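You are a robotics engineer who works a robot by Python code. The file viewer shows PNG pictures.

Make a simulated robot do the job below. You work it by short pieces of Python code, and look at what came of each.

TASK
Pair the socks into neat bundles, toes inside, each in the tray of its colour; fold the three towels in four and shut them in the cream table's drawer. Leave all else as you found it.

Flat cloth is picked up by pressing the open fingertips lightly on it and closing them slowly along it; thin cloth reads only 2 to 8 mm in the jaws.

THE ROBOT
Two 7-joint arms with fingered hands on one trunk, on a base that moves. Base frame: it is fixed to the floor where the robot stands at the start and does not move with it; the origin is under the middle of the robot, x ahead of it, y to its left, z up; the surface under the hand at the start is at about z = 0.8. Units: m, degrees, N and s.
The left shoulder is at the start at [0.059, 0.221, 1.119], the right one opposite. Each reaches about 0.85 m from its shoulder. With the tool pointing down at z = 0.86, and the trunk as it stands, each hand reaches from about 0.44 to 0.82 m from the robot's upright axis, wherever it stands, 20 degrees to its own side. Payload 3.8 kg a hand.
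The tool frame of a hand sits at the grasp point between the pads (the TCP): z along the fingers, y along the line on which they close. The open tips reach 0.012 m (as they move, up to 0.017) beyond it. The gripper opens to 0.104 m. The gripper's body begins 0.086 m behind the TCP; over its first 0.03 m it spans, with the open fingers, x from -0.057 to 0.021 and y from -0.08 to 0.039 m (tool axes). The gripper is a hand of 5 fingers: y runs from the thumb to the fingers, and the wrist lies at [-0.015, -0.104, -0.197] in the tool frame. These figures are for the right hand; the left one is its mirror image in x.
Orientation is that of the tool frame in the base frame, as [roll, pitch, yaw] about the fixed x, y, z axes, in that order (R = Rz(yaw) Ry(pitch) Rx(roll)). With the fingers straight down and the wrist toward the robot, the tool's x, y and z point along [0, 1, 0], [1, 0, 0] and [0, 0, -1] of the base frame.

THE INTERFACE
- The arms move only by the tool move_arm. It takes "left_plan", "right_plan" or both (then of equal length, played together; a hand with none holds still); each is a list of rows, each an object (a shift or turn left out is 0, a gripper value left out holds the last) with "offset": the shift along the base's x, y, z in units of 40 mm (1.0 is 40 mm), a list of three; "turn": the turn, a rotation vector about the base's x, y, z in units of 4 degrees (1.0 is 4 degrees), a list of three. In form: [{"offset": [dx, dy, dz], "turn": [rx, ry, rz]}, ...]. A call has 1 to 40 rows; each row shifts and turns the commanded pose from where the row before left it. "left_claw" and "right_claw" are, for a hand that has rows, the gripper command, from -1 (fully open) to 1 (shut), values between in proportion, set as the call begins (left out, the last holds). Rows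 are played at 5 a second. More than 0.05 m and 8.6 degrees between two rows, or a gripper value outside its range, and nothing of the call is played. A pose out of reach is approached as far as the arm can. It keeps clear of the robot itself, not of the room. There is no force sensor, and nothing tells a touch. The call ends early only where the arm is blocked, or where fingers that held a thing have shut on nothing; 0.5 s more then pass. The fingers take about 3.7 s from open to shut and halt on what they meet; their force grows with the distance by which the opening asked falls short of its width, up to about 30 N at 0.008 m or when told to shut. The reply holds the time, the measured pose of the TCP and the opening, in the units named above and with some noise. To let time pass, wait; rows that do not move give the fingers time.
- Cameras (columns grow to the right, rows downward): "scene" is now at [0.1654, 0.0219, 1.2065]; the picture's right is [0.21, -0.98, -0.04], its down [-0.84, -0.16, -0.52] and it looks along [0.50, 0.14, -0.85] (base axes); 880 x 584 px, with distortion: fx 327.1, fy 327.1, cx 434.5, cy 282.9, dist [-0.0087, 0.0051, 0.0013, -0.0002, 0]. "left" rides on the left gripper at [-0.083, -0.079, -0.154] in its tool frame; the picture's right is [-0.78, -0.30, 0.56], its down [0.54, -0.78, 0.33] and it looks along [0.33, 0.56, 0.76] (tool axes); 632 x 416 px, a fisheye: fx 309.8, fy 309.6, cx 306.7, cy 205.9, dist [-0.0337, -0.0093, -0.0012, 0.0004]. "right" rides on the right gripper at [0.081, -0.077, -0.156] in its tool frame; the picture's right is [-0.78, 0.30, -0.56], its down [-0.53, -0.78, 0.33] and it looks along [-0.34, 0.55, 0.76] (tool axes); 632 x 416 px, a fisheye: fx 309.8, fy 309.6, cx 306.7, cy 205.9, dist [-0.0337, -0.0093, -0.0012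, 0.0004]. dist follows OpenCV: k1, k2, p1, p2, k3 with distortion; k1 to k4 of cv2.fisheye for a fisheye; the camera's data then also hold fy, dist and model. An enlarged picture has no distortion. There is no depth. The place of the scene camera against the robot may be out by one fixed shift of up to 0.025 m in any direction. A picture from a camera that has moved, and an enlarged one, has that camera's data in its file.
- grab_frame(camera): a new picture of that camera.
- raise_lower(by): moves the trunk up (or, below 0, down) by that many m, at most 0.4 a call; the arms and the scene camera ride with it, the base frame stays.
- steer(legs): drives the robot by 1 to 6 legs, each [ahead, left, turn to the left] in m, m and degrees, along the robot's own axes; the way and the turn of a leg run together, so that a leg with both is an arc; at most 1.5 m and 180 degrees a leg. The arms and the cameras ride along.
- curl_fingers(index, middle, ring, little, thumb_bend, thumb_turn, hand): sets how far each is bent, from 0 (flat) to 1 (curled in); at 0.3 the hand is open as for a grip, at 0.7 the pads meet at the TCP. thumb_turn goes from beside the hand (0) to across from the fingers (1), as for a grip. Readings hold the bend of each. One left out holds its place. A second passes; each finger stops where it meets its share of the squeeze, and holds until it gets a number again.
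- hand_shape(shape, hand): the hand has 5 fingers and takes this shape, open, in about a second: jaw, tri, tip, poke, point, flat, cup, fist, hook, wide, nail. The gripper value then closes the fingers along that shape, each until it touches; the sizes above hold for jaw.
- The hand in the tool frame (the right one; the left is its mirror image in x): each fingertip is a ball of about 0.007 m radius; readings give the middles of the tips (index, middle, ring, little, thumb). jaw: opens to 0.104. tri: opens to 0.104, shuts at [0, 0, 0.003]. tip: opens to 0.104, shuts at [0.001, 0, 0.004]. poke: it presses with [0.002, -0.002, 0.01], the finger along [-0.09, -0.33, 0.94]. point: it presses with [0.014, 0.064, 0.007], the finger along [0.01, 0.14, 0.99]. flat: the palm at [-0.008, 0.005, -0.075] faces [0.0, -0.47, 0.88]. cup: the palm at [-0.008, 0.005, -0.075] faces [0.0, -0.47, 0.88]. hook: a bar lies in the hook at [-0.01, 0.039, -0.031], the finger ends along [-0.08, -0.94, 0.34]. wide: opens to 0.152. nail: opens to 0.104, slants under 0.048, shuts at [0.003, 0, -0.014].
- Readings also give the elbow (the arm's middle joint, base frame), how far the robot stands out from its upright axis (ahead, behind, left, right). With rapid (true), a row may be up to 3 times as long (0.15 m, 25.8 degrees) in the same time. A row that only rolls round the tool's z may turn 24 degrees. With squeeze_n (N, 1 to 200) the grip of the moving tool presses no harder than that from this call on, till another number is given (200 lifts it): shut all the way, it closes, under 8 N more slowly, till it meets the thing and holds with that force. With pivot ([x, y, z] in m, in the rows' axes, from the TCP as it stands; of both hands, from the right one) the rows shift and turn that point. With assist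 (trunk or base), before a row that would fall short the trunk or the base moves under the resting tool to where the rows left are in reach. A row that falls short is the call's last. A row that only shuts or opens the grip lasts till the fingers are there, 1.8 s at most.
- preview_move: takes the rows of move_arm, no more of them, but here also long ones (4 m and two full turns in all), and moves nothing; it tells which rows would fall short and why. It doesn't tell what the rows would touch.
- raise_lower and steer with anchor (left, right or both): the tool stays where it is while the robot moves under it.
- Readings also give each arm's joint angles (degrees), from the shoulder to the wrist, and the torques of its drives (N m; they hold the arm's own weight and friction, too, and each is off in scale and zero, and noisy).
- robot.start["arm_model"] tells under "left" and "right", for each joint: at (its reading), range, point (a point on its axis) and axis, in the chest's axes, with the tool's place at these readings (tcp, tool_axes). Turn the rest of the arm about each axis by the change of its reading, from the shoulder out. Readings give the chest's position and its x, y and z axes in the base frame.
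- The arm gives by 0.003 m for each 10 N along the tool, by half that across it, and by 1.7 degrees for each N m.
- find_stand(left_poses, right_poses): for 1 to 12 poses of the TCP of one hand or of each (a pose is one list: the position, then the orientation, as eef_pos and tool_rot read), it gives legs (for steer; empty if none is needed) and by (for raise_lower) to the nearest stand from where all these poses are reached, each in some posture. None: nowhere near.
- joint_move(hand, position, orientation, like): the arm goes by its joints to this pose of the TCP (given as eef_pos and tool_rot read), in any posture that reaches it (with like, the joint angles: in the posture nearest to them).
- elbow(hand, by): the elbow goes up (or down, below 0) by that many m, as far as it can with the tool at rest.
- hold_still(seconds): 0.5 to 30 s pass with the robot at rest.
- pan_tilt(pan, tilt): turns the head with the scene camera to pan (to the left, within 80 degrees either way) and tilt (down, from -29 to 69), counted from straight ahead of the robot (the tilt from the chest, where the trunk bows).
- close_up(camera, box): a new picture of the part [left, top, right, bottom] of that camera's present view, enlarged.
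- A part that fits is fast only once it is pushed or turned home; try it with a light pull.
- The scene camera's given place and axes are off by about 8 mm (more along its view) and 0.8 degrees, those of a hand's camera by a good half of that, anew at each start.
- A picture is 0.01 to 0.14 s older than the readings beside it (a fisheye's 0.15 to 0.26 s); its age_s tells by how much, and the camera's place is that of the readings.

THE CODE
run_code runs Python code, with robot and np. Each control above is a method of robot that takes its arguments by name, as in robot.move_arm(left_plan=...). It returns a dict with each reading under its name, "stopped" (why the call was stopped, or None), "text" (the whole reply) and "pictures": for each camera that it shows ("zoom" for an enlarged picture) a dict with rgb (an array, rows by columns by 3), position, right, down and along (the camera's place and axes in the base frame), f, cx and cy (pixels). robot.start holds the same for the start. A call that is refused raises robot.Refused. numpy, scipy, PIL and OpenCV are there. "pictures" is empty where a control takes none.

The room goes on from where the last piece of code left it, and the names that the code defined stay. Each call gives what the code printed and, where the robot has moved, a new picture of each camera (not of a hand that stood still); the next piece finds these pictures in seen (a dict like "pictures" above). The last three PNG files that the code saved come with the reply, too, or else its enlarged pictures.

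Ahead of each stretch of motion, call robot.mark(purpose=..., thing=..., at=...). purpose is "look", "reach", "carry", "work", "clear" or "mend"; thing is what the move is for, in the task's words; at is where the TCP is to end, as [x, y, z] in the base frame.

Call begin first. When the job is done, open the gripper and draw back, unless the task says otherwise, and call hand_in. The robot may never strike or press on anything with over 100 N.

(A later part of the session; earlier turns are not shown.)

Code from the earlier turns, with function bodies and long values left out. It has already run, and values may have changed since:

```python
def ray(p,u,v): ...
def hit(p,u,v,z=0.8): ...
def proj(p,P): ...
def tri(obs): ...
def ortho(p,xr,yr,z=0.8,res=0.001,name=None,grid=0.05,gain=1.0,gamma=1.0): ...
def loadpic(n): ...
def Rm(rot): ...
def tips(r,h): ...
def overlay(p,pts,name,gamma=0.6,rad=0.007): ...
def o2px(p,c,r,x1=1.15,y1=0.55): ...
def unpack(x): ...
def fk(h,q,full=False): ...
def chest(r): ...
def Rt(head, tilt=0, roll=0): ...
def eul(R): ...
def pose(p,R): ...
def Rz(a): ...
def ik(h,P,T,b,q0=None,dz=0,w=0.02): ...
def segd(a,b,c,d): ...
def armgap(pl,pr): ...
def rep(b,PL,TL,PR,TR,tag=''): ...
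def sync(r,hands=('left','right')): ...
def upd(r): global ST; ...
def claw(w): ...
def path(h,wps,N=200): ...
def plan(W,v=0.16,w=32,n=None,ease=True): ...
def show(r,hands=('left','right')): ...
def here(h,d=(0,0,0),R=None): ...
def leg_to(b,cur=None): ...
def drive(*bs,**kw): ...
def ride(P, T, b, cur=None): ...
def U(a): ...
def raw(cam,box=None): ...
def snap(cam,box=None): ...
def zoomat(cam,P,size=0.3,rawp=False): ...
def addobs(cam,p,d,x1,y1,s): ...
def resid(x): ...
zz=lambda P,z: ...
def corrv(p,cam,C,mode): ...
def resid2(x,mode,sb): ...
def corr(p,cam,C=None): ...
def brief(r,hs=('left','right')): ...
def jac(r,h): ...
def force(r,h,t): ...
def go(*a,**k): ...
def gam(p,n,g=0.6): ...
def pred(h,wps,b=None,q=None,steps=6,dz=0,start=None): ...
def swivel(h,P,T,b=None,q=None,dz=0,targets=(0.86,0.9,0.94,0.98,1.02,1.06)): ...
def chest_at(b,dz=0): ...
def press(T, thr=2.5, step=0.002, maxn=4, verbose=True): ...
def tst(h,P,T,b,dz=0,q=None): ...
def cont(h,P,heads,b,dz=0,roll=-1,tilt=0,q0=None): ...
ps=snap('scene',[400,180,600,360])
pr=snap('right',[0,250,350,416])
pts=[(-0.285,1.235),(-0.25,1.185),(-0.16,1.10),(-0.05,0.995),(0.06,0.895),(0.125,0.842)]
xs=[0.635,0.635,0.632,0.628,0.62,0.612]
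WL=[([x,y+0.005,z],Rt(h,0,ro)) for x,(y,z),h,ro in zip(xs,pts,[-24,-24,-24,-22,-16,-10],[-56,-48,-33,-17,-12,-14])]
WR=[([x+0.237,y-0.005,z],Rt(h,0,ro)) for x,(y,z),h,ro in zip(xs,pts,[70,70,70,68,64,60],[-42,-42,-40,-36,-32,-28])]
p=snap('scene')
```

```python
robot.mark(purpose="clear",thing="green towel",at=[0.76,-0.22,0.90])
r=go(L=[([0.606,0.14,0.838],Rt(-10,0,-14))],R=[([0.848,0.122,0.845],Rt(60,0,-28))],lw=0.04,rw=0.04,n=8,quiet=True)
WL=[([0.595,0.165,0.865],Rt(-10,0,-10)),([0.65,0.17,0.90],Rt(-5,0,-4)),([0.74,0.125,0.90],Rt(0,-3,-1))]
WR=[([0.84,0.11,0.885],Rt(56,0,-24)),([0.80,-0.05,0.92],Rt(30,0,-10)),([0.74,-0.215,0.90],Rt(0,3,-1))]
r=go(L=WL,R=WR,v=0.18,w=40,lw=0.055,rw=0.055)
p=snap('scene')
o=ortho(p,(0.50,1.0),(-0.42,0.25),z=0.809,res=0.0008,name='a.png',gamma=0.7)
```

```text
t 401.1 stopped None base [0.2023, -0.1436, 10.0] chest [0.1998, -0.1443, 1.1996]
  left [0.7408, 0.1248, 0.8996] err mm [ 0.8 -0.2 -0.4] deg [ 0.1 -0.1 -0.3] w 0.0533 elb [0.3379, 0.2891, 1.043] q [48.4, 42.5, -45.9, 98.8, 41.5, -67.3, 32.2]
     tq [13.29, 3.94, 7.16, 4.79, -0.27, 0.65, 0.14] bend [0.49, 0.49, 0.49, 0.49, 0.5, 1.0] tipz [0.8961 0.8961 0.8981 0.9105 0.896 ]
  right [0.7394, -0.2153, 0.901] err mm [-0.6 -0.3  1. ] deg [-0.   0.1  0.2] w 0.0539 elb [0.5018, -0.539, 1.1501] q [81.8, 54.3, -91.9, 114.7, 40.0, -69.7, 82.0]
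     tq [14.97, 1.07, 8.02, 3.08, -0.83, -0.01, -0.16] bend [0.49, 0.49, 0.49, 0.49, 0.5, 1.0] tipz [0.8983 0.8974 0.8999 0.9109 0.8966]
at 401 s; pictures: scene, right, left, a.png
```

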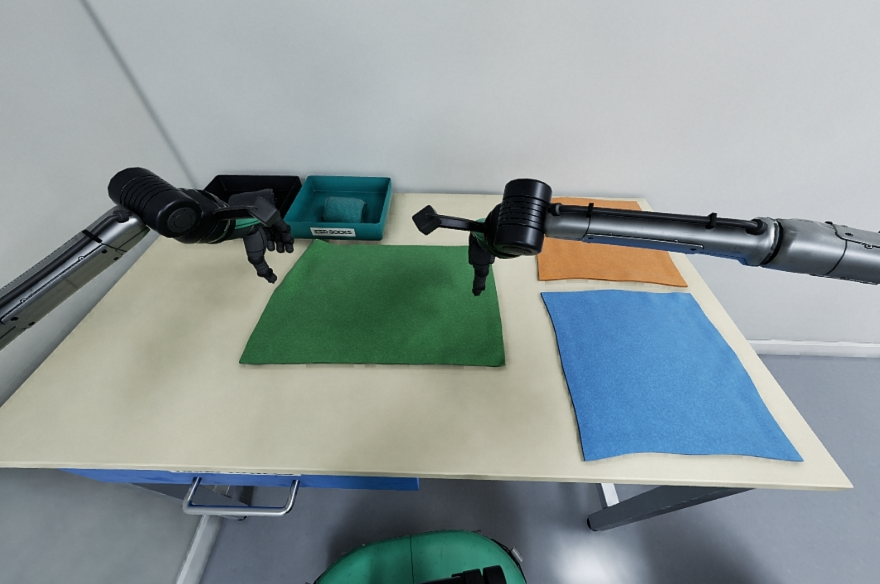

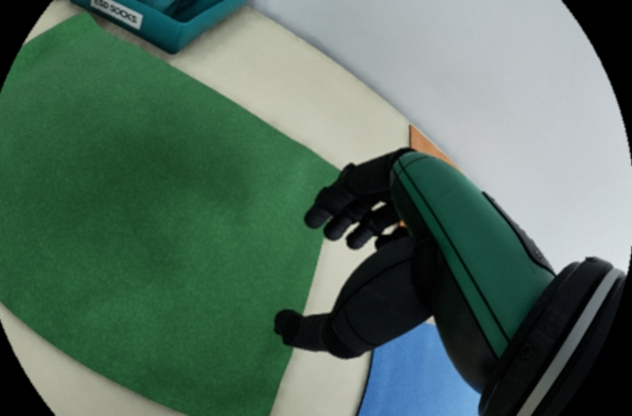

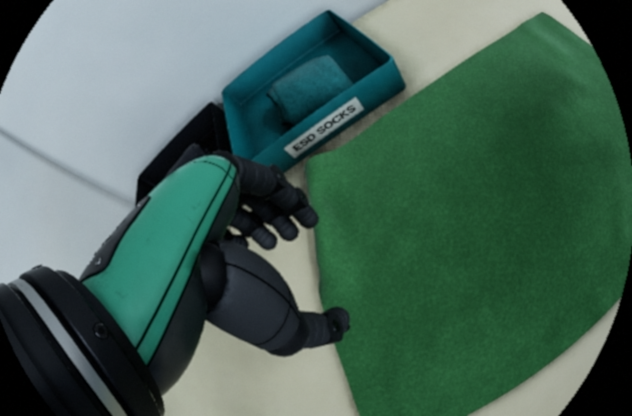

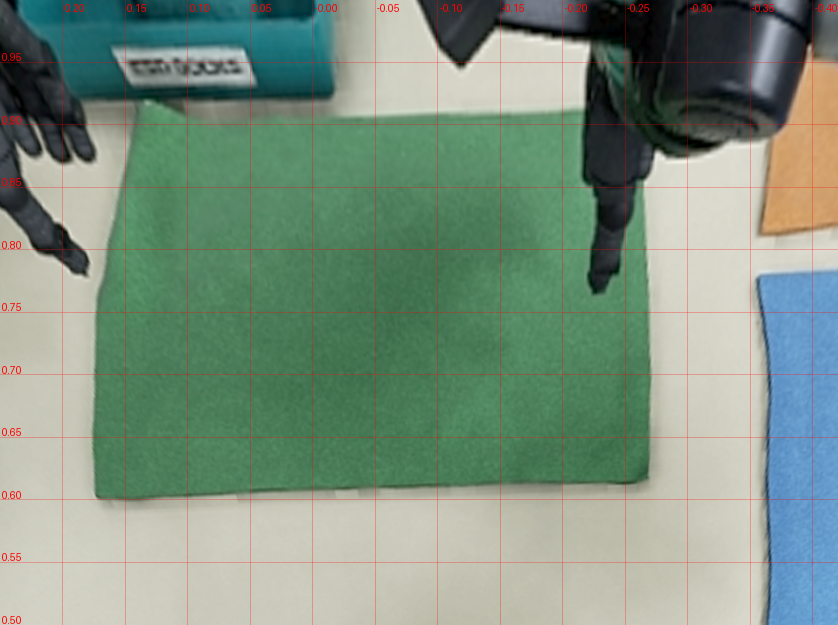

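```python
import cv2
def edges_x(p,ys,xr,z_near=0.804,z_far=0.8075,col='g'):
    out=[]
    img=p['rgb'].astype(float)
    for y in ys:
        res=[]
        for z in (z_near,z_far):
            xs=np.arange(xr[0],xr[1],0.0005)
            uv=proj(p,np.stack([xs,np.full_like(xs,y),np.full_like(xs,z)],1))
            ok=(uv[:,0]>1)&(uv[:,1]>1)&(uv[:,0]<img.shape[1]-2)&(uv[:,1]<img.shape[0]-2)
            c=cv2.remap(img.astype(np.float32),uv[:,0].astype(np.float32)[None],uv[:,1].astype(np.float32)[None],cv2.INTER_LINEAR)[0]
            m=ismask(c,col)&ok
            idx=np.where(m)[0]
            res.append((xs[idx[0]],xs[idx[-1]],ok[max(idx[0]-3,0)],ok[min(idx[-1]+3,len(xs)-1)]) if len(idx) else (np.nan,)*4)
        out.append((y,round(res[0][0],4) if res[0][2] else None,round(res[1][1],4) if res[1][3] else None))
    return out
def ismask(c,col):
    r,g,b=c[...,0],c[...,1],c[...,2]
    if col=='g': return (g>r*1.25)&(g>b*1.12)
    if col=='b': return (b>r*1.35)&(b>g*1.08)
    if col=='o': return (r>b*1.45)&(r>g*1.18)
ps=snap('scene',[220,200,520,400]); pl=snap('left',[290,0,632,416]); pr=snap('right',[0,0,350,416])
for nm,p in [('s',ps),('l',pl),('r',pr)]:
    print(nm,edges_x(p,[0.15,0.12,0.08,0.0,-0.1,-0.18,-0.22,-0.25],(0.55,0.917 if nm!='r' else 0.93)))
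pl2=snap('left',[280,130,380,260]); gam(pl2,'a',0.55)
ortho(ps,(0.55,0.95),(-0.3,0.2),z=0.807,res=0.0006,name='b.png',gamma=0.7);
```

```text
s [(0.15, np.float64(0.6025), np.float64(0.868)), (0.12, np.float64(0.6045), np.float64(0.9165)), (0.08, np.float64(0.6065), np.float64(0.9035)), (0.0, np.float64(0.6105), np.float64(0.907)), (-0.1, np.float64(0.6135), np.float64(0.9105)), (-0.18, np.float64(0.6165), np.float64(0.9115)), (-0.22, np.float64(0.616), np.float64(0.9165)), (-0.25, np.float64(0.6155), np.float64(0.9165))]
l [(0.15, np.float64(0.5985), np.float64(0.8675)), (0.12, np.float64(0.6005), np.float64(0.915)), (0.08, np.float64(0.6035), np.float64(0.8975)), (0.0, np.float64(0.6085), np.float64(0.9025)), (-0.1, None, np.float64(0.905)), (-0.18, None, np.float64(0.9075)), (-0.22, None, np.float64(0.911)), (-0.25, None, np.float64(0.9115))]
r [(0.15, None, np.float64(0.9255)), (0.12, None, np.float64(0.9255)), (0.08, None, np.float64(0.925)), (0.0, None, np.float64(0.9245)), (-0.1, np.float64(0.6115), np.float64(0.9105)), (-0.18, np.float64(0.6135), np.float64(0.912)), (-0.22, np.float64(0.6145), np.float64(0.915)), (-0.25, np.float64(0.614), np.float64(0.9145))]
at 401 s; pictures: a.png, b.png
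```

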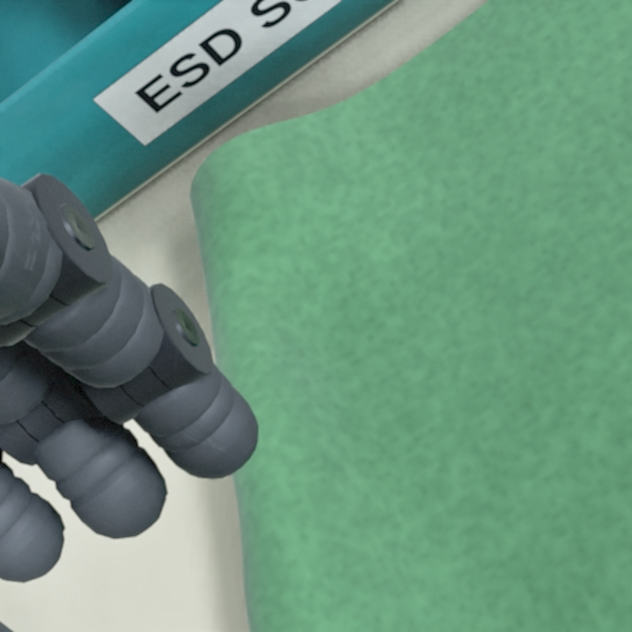

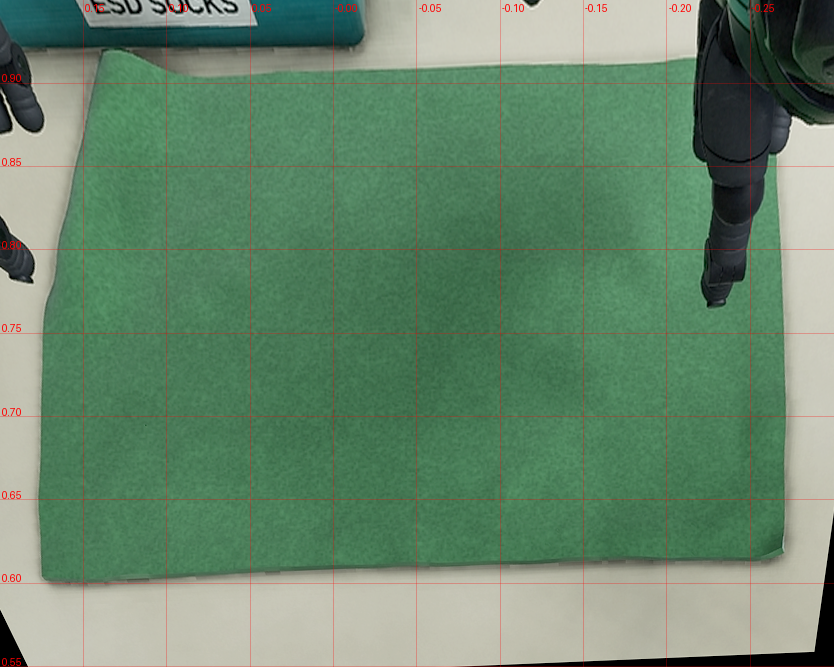

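```python
R2=Rt(2.5,0,-1)
PL=np.array([0.7497,0.10,0]); PR=np.array([0.763,-0.195,0])
robot.mark(purpose="reach",thing="green towel",at=[0.763,-0.195,0.816])
r=go(L=[(zz(PL,0.84),R2),(zz(PL,0.8165),R2)],R=[(zz(PR,0.845),R2),(zz(PR,0.823),R2)],v=0.1,quiet=True)
r=press({'left':(zz(PL,0.812),R2),'right':(zz(PR,0.8185),R2)})
print(np.round(tips(r,'left'),4)); print(np.round(tips(r,'right'),4))
pl=snap('left',[210,130,430,350]); gam(pl,'a',0.6)
pr=snap('right',[200,130,420,350]); gam(pr,'b',0.6)
```

```text
press {'left': (0.812, 0.6, 0.6), 'right': (0.8185, -1.2, 0.9)}
  press {'left': (0.81, 3.9, 1.8), 'right': (0.8165, 0.0, 1.8)}
  press {'left': (0.81, 3.8, 1.8), 'right': (0.8145, 2.9, 3.3)}
[[0.7842 0.0956 0.8078]
 [0.7842 0.1123 0.8087]
 [0.7845 0.1287 0.8115]
 [0.7854 0.1438 0.8246]
 [0.7157 0.0985 0.8083]]
[[ 0.7967 -0.1876  0.8149]
 [ 0.7972 -0.2044  0.8144]
 [ 0.7984 -0.22    0.8182]
 [ 0.8012 -0.2349  0.8299]
 [ 0.726  -0.196   0.8134]]
at 405 s; pictures: scene, right, left, a.png, b.png
```

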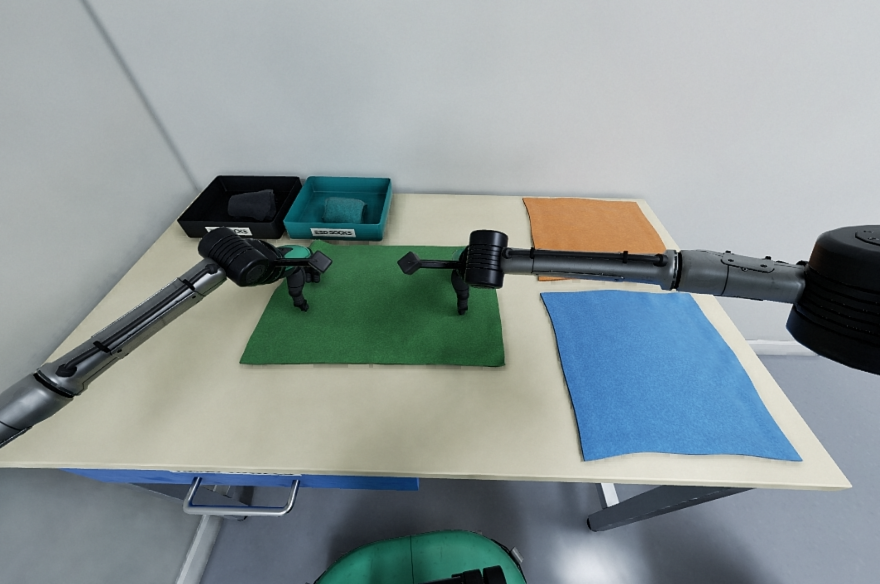

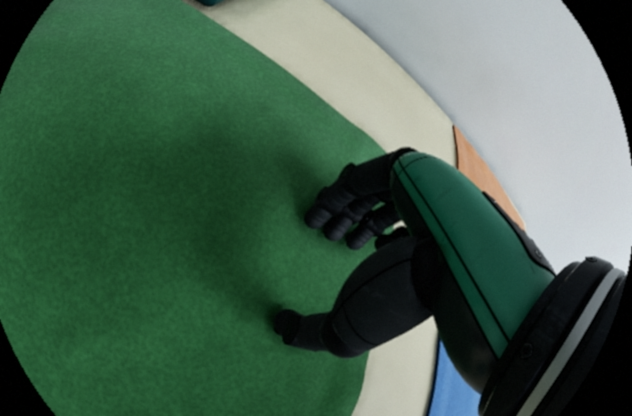

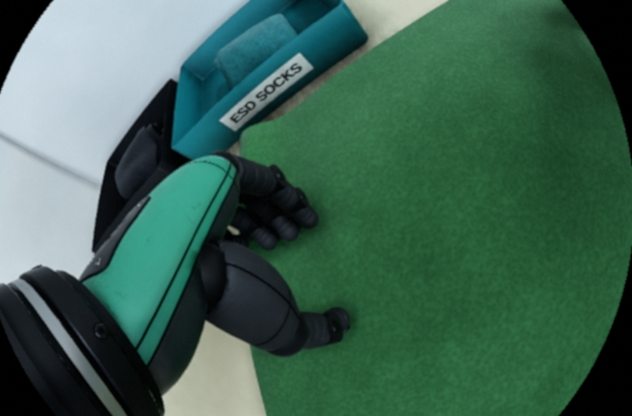

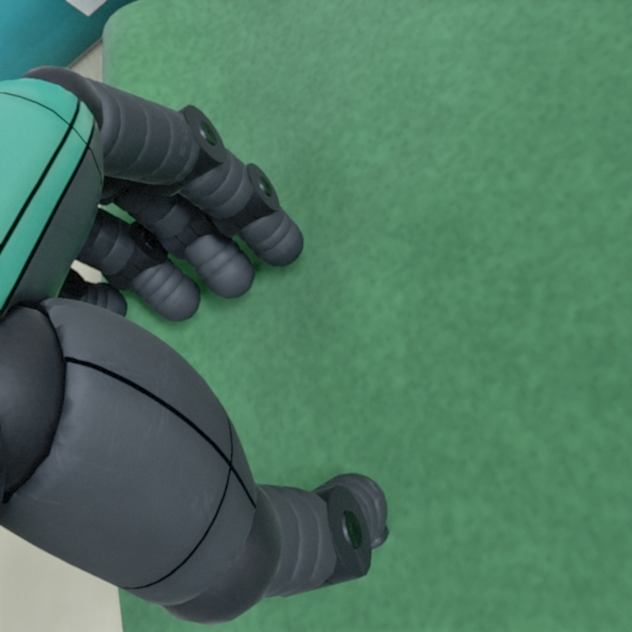

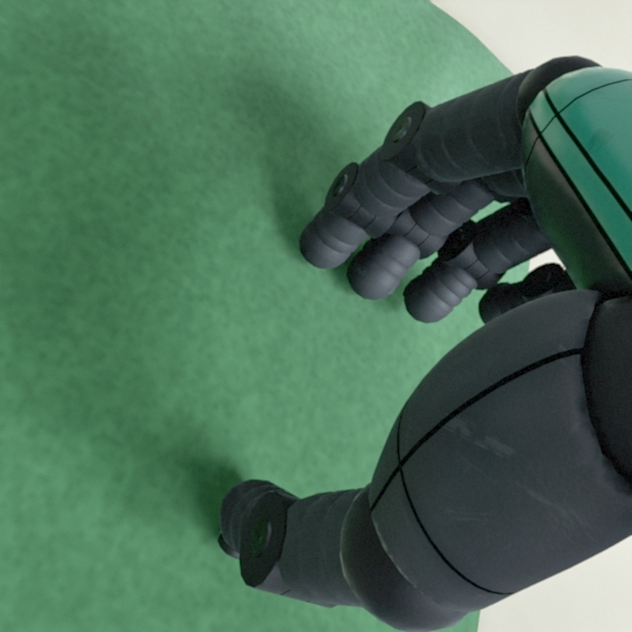

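```python
robot.mark(purpose="work",thing="green towel",at=[0.763,-0.198,0.99])
r=go(L=[(zz(PL,0.810),R2)],R=[(zz(PR,0.8145),R2)],lw=0.0,rw=0.0,n=12,quiet=True); brief(r,['left','right'])
ps=snap('scene',[220,200,520,400]); ortho(ps,(0.55,0.95),(-0.3,0.2),z=0.807,res=0.0006,name='a.png',gamma=0.7)
r=go(L=[(zz(PL,0.86),R2),(zz(PL+[0.01,0.002,0],0.99),Rt(2.5,0,-6))],R=[(zz(PR,0.864),R2),(zz(PR+[0.01,-0.002,0],0.994),Rt(2.5,0,-6))],v=0.1,quiet=True); brief(r,['left','right'])
```

```text
l cmdz 0.8100 z 0.8133 rot [-0.   0.  -0.1] w 0.0 tq [11.58, 2.52, 4.55, 3.97, -0.03, 0.16, 0.07] tipz [0.0051, 0.0046, -0.0008, -0.0123, 0.0028]
r cmdz 0.8145 z 0.8194 rot [ 0.3 -0.1  0.1] w 0.0 tq [12.68, 1.39, 5.11, 2.25, -0.46, -0.24, -0.22] tipz [0.0042, 0.0026, -0.0001, -0.0115, 0.0044]
l cmdz 0.9900 z 0.9902 rot [-0.   0.1 -0.1] w 0.0 tq [15.05, 2.85, 6.83, 3.32, -0.83, 0.29, 0.06] tipz [0.0054, 0.0046, -0.0008, -0.0123, 0.0033]
r cmdz 0.9940 z 0.9949 rot [-0.1  0.1  0.1] w 0.0 tq [15.08, 0.8, 7.99, 1.28, -1.2, -0.33, -0.2] tipz [0.0045, 0.0036, -0.0001, -0.0115, 0.0044]
at 413 s; pictures: scene, right, left, a.png
```

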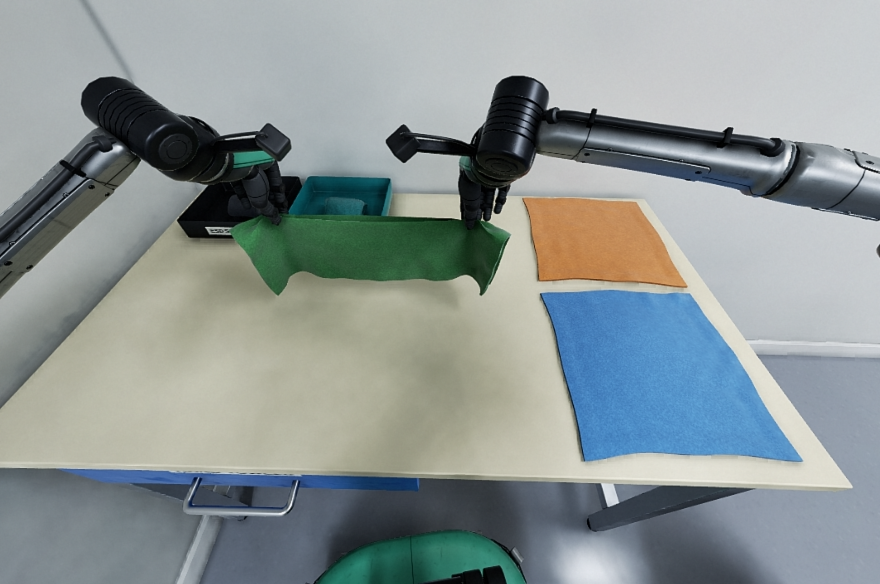

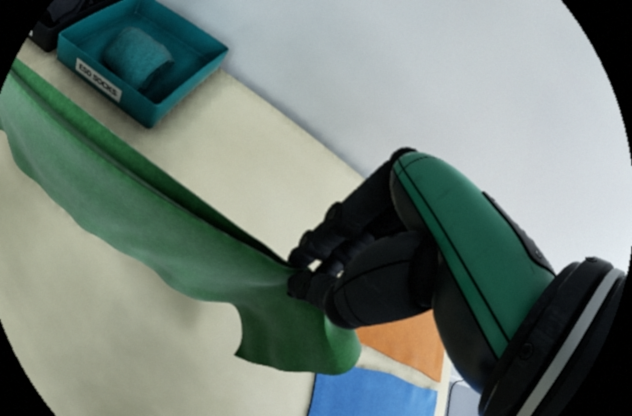

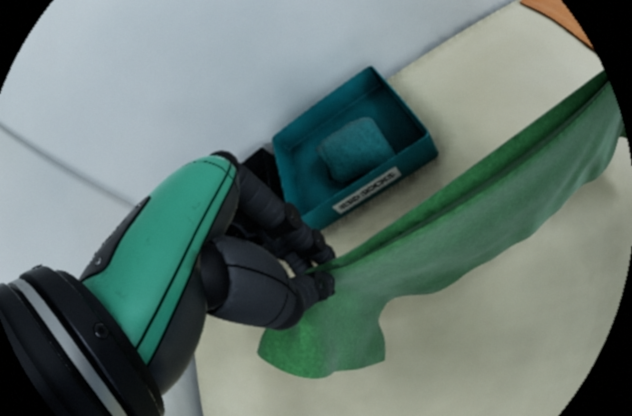

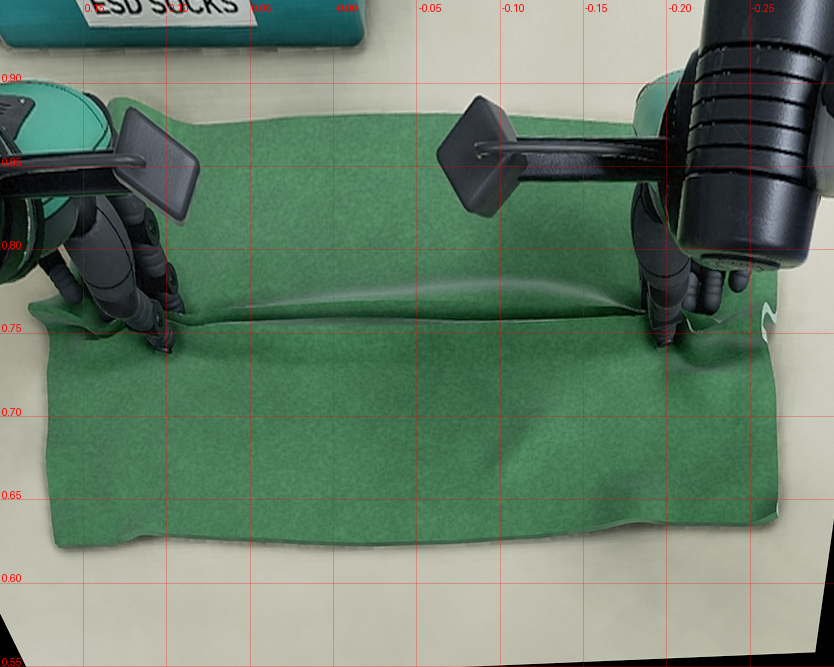

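```python
ps=snap('scene',[215,170,525,320]); gam(ps,'a',0.55)
pl=snap('left',[240,200,440,400]); gam(pl,'b',0.5)
pr=snap('right',[180,200,380,400]); gam(pr,'c',0.5)
```

```text
at 416 s; pictures: a.png, b.png, c.png
```

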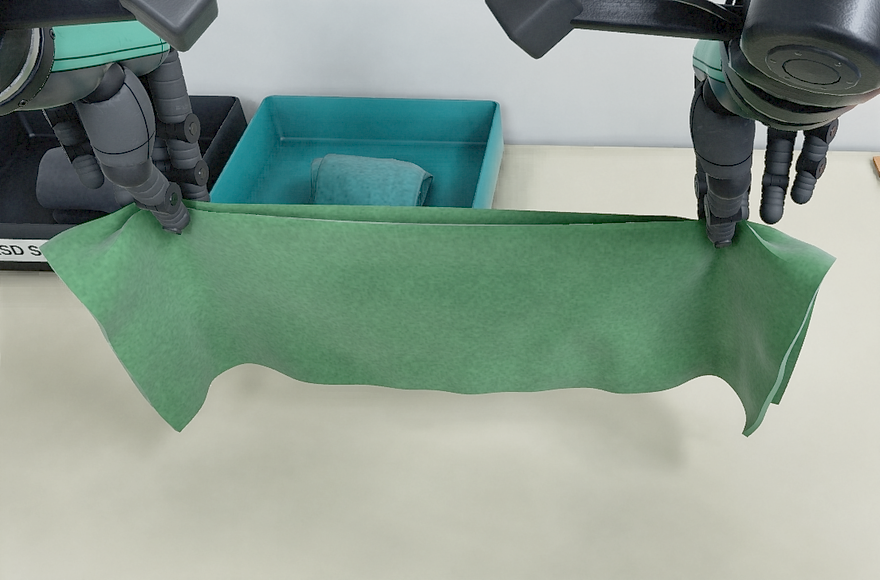

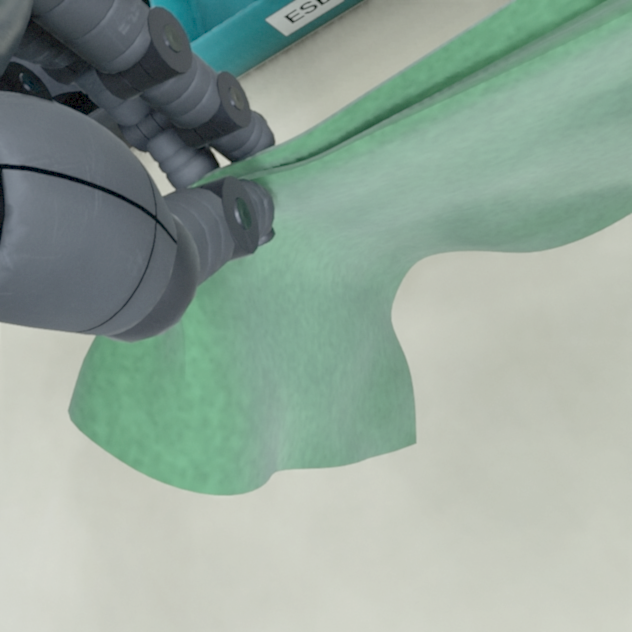

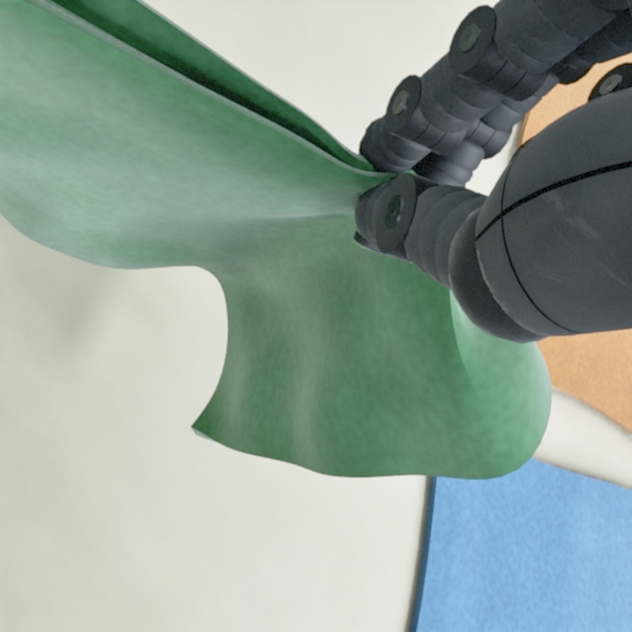

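```python
print('near R corner',tri([(ps,746,435),(pr,192,428)]))
print('near L corner',tri([(ps,180,431),(pl,416,442)]))
print('fold end R',tri([(ps,836,259),(pr,550,400)]))
print('fold end L',tri([(ps,42,247),(pl,70,410)]))
for z in (0.83,0.845,0.86): print(z,hit(ps,778,403,z),hit(ps,470,393,z))
pl2=snap('left',[330,100,632,330]); gam(pl2,'a',0.55)
pr2=snap('right',[0,30,300,330]); gam(pr2,'b',0.55)
ps2=snap('scene',[455,205,525,305]); gam(ps2,'c',0.55)
```

```text
near R corner (array([ 0.7275, -0.2237,  0.8531]), [0.001062459993459099, 0.0010624599934591983])
near L corner (array([0.7095, 0.1284, 0.8602]), [4.220204310855814e-06, 4.220204310809814e-06])
fold end R (array([ 0.7444, -0.2602,  0.984 ]), [0.00015547041699281785, 0.00015547041699284311])
fold end L (array([0.723 , 0.1596, 0.9921]), [0.0009200660684029386, 0.0009200660684029529])
0.83 [ 0.7774 -0.2516  0.83  ] [ 0.777  -0.0391  0.83  ]
0.845 [ 0.7638 -0.2486  0.845 ] [ 0.7634 -0.0428  0.845 ]
0.86 [ 0.7502 -0.2456  0.86  ] [ 0.7498 -0.0466  0.86  ]
at 416 s; pictures: a.png, b.png, c.png
```

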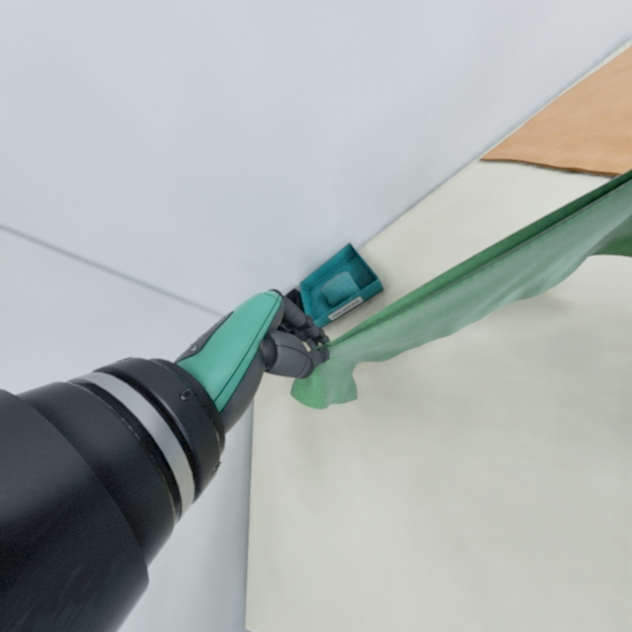

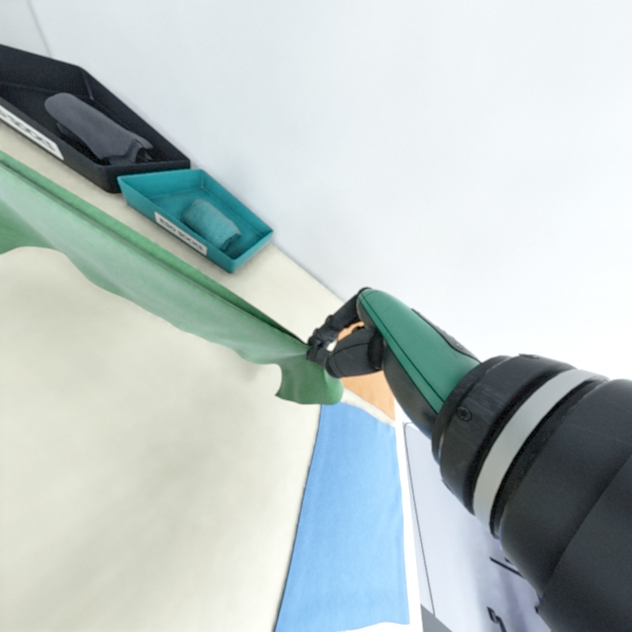

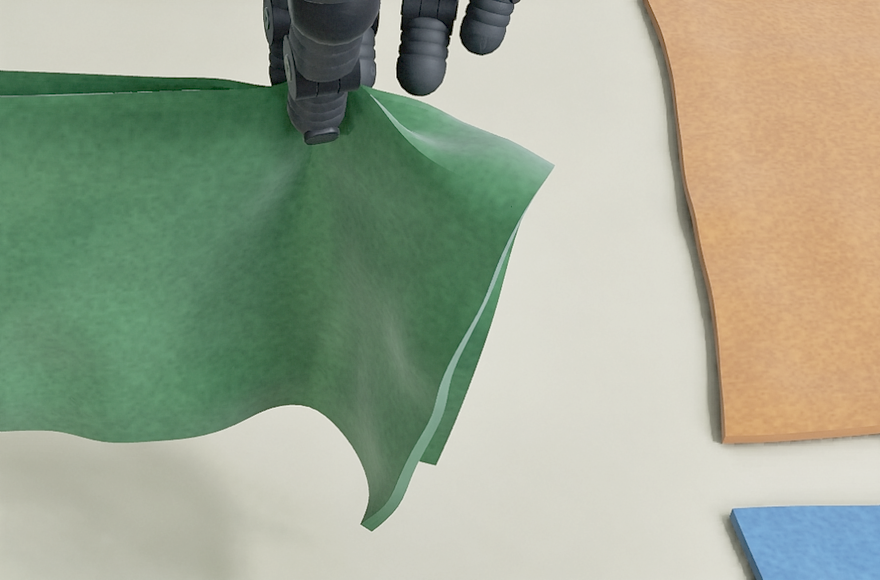

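```python
pts=[(0.69,0.975,-4),(0.675,0.955,-2),(0.705,0.925,0),(0.765,0.872,3),(0.815,0.832,5),(0.828,0.823,5)]
WL=[([x,0.102,z],Rt(2,0,ro)) for x,z,ro in pts]
WR=[([x+0.008,-0.197,z+0.006],Rt(2,0,ro)) for x,z,ro in pts]
pred('left',WL); pred('right',WR)
robot.mark(purpose="work",thing="green towel",at=[0.836,-0.197,0.829])
r=go(L=WL,R=WR,v=0.09)
ps=snap('scene',[220,200,520,400]); gam(ps,'a',0.6)
```

```text
left [0.69  0.102 0.975] err 0.0 q [ 49.  47. -42. 117.  38. -81.  42.] elbow [0.327 0.304 1.055] minz 1.055
left [0.675 0.102 0.955] err 0.0 q [ 46.  48. -43. 119.  38. -81.  43.] elbow [0.316 0.308 1.052] minz 1.052
left [0.705 0.102 0.925] err 0.0 q [ 48.  43. -45. 109.  37. -78.  39.] elbow [0.334 0.291 1.042] minz 1.042
left [0.765 0.102 0.872] err 0.0 q [ 52.  33. -49.  88.  36. -71.  33.] elbow [0.374 0.251 1.034] minz 1.034
left [0.815 0.102 0.832] err 0.0 q [ 57.  22. -51.  66.  37. -64.  25.] elbow [0.412 0.208 1.039] minz 1.034
left [0.828 0.102 0.823] err 0.0 q [ 59.  19. -52.  60.  37. -61.  23.] elbow [0.422 0.196 1.043] minz 1.040
right [ 0.698 -0.197  0.981] err 0.0 q [ 89.  54. -88. 126.  44. -83.  83.] elbow [ 0.507 -0.537  1.176] minz 1.176
right [ 0.683 -0.197  0.961] err 0.0 q [ 87.  54. -90. 127.  44. -83.  85.] elbow [ 0.505 -0.538  1.17 ] minz 1.170
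right [ 0.713 -0.197  0.931] err 0.0 q [ 85.  52. -91. 119.  43. -78.  81.] elbow [ 0.511 -0.528  1.161] minz 1.161
right [ 0.773 -0.197  0.878] err 0.0 q [ 82.  45. -92. 101.  45. -68.  74.] elbow [ 0.527 -0.5    1.143] minz 1.143
right [ 0.823 -0.197  0.838] err 0.0 q [ 79.  38. -93.  83.  49. -60.  67.] elbow [ 0.54  -0.466  1.127] minz 1.127
right [ 0.836 -0.197  0.829] err 0.0 q [ 79.  35. -93.  78.  49. -58.  65.] elbow [ 0.543 -0.456  1.123] minz 1.123
t 420.1 stopped None base [0.2023, -0.1436, 10.0] chest [0.1999, -0.1445, 1.1997]
  left [0.8287, 0.1021, 0.8233] err mm [0.7 0.1 0.3] deg [0.2 0.1 0. ] w 0.0 elb [0.422, 0.1951, 1.0431] q [58.8, 19.2, -51.4, 59.9, 36.4, -61.4, 23.2]
     tq [16.93, 2.06, 4.68, 4.98, -0.47, 0.45, 0.07] bend [0.68, 0.7, 0.72, 0.72, 0.68, 1.0] tipz [0.8181 0.8183 0.8242 0.8355 0.8209]
  right [0.8353, -0.1963, 0.8299] err mm [-0.7  0.7  0.9] deg [-0.2 -0.1  0.1] w 0.0 elb [0.5441, -0.4561, 1.125] q [79.4, 35.4, -93.5, 78.7, 49.5, -58.4, 65.1]
     tq [18.12, 1.94, 7.13, 2.05, -0.92, -0.15, -0.17] bend [0.7, 0.71, 0.72, 0.72, 0.69, 1.0] tipz [0.8261 0.8258 0.8303 0.8414 0.8264]
at 420 s; pictures: scene, right, left, a.png
```

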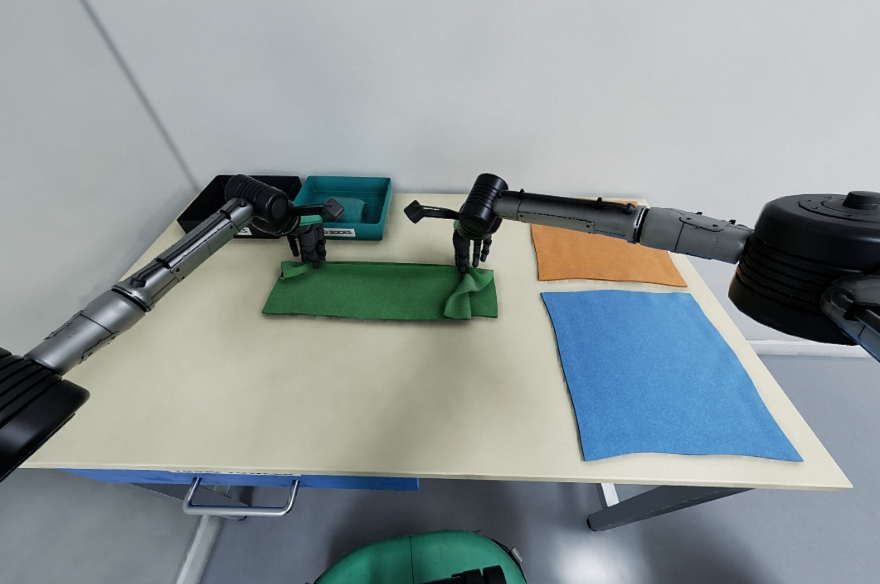

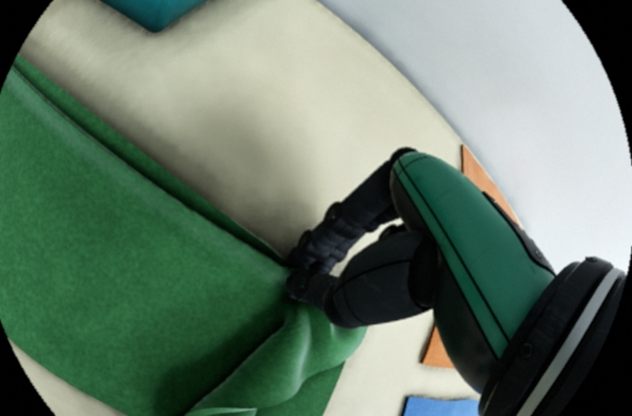

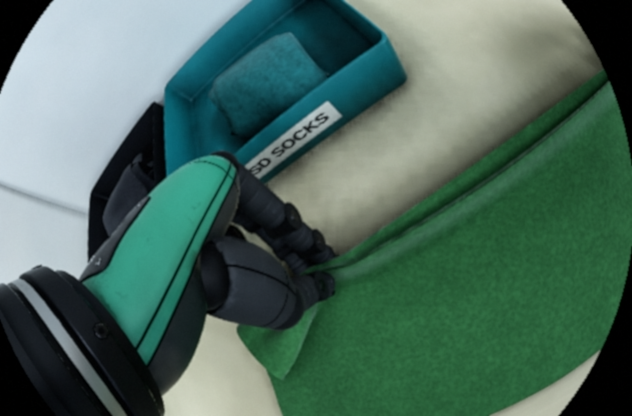

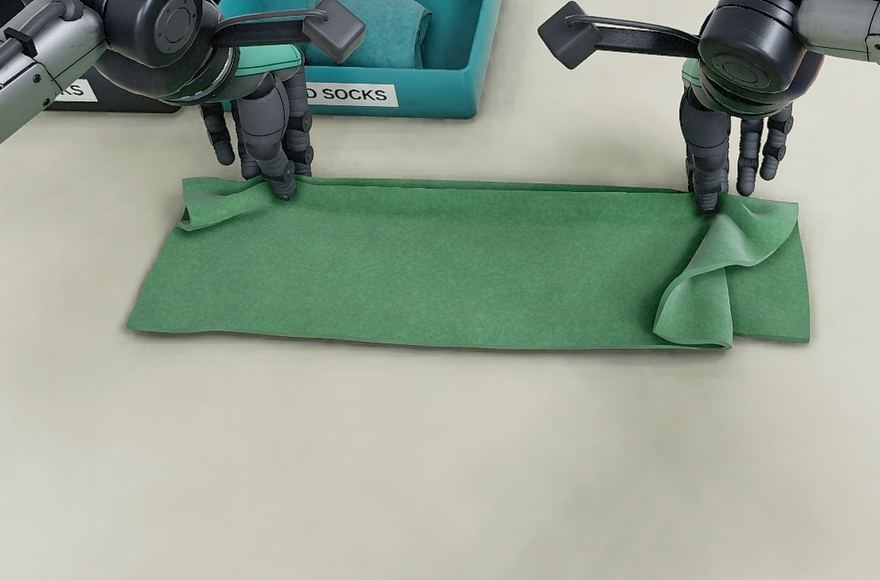

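```python
ps=snap('scene',[425,250,515,330]); gam(ps,'a',0.55)
pr=snap('right',[150,240,390,416]); gam(pr,'b',0.5)
pl=snap('left',[215,250,365,400]); gam(pl,'c',0.5)
```

```text
at 420 s; pictures: a.png, b.png, c.png
```

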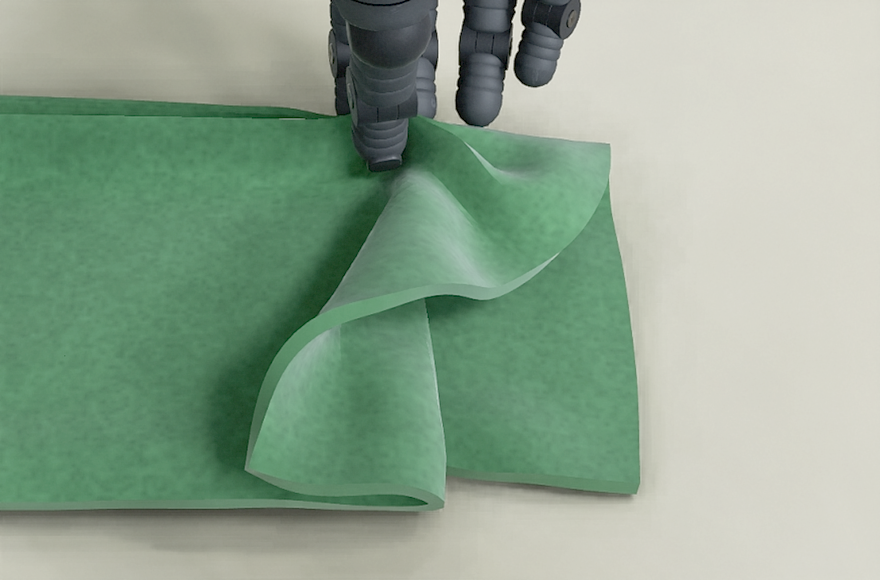

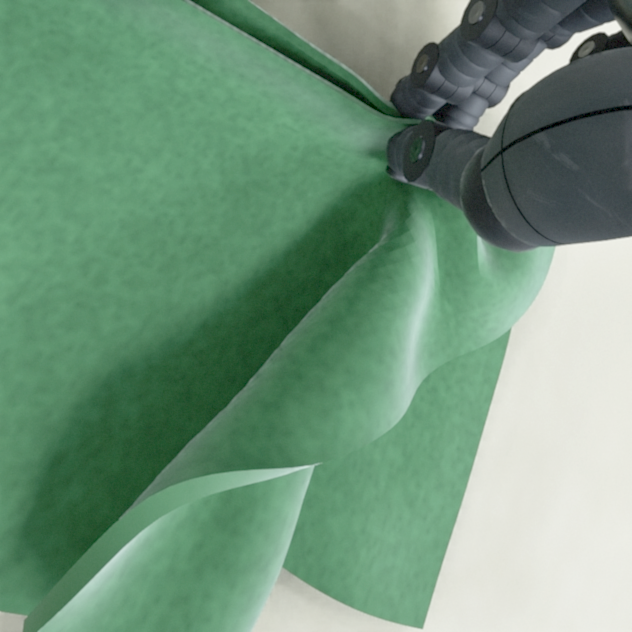

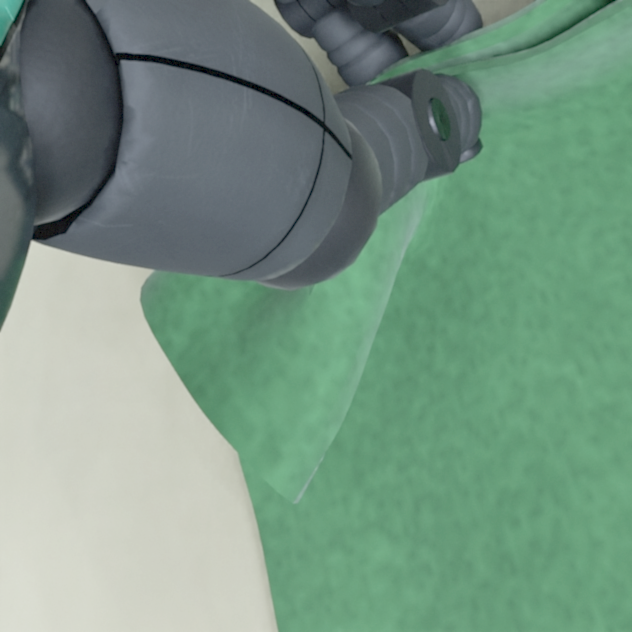

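```python
robot.mark(purpose="clear",thing="green towel",at=[0.82,-0.19,0.90])
r=go(L=[([0.842,0.102,0.826],Rt(2,0,4))],R=[([0.85,-0.197,0.832],Rt(2,0,4))],lw=0.035,rw=0.035,n=7,quiet=True)
r=go(L=[([0.842,0.102,0.86],Rt(2,0,2)),([0.825,0.13,0.90],Rt(0,0,-1))],R=[([0.85,-0.197,0.866],Rt(2,0,2)),([0.825,-0.18,0.90],Rt(0,0,-1))],v=0.1,quiet=True)
ps=snap('scene',[220,200,520,400]); gam(ps,'a',0.6)
ortho(ps,(0.6,0.92),(-0.3,0.2),z=0.81,res=0.0006,name='b.png',gamma=0.7);
```

```text
at 424 s; pictures: scene, right, left, a.png, b.png
```

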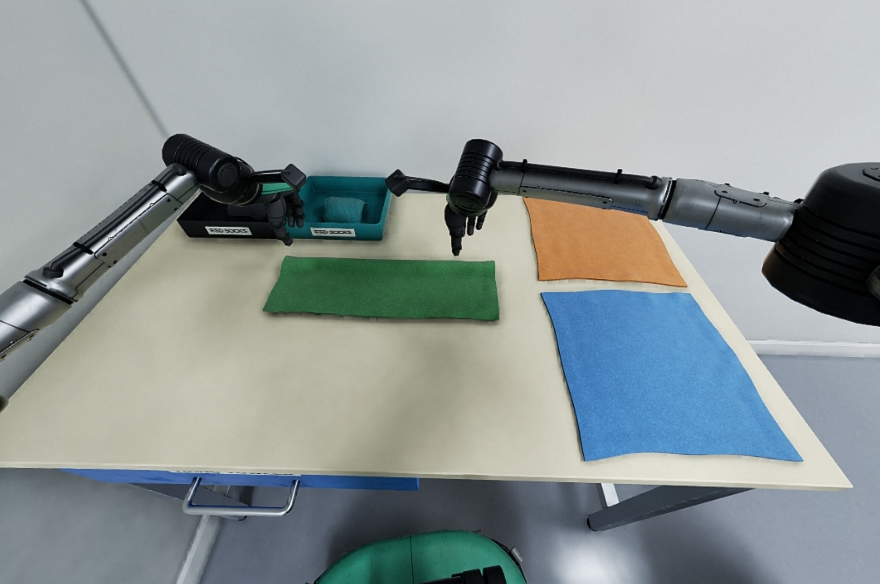

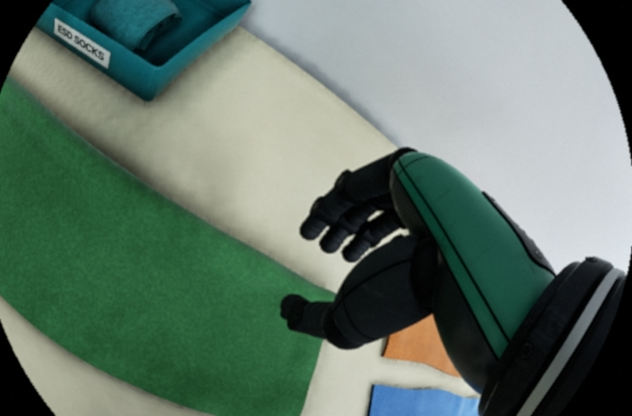

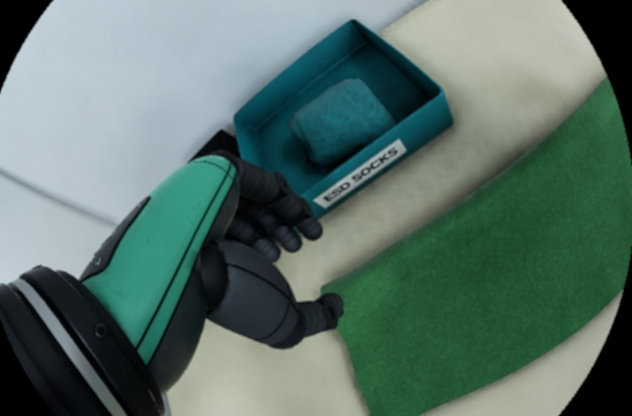

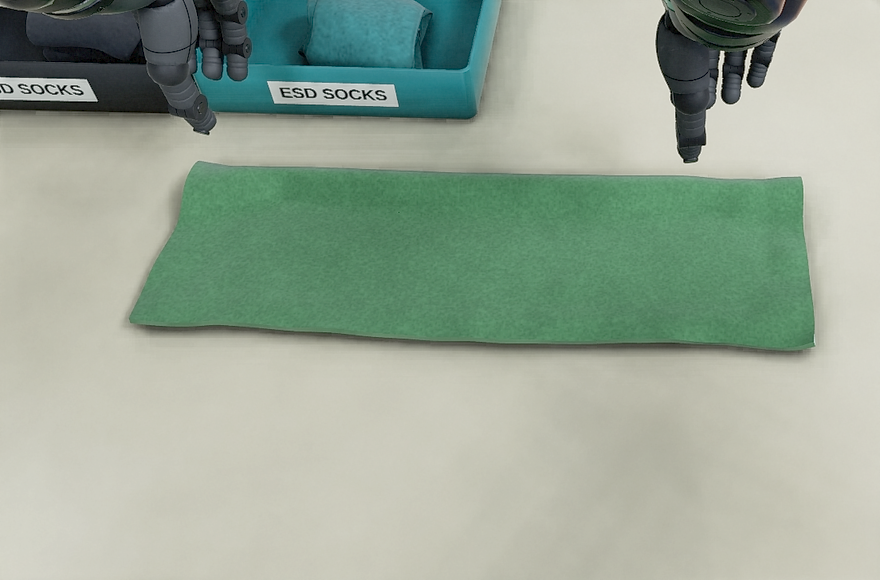

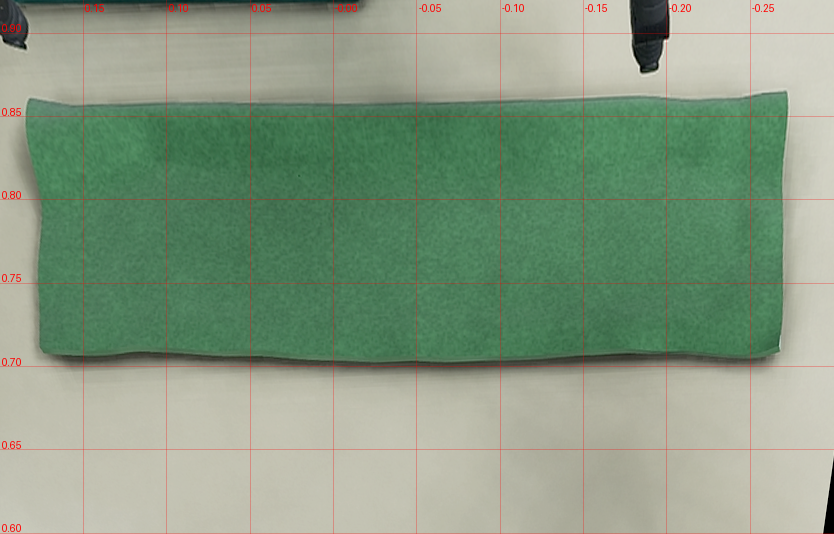

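```python
robot.mark(purpose="look",thing="floor behind the robot",at=[0.825,-0.18,0.90])
r=robot.pan_tilt(pan=-80,tilt=35); upd(r)
p=snap('scene'); gam(p,'a',0.7)
pw=snap('right',[520,70,632,250]); gam(pw,'b',0.7)
pw2=snap('left',[0,170,112,350]); gam(pw2,'c',0.7)
```

```text
at 426 s; pictures: scene, a.png, b.png, c.png
```

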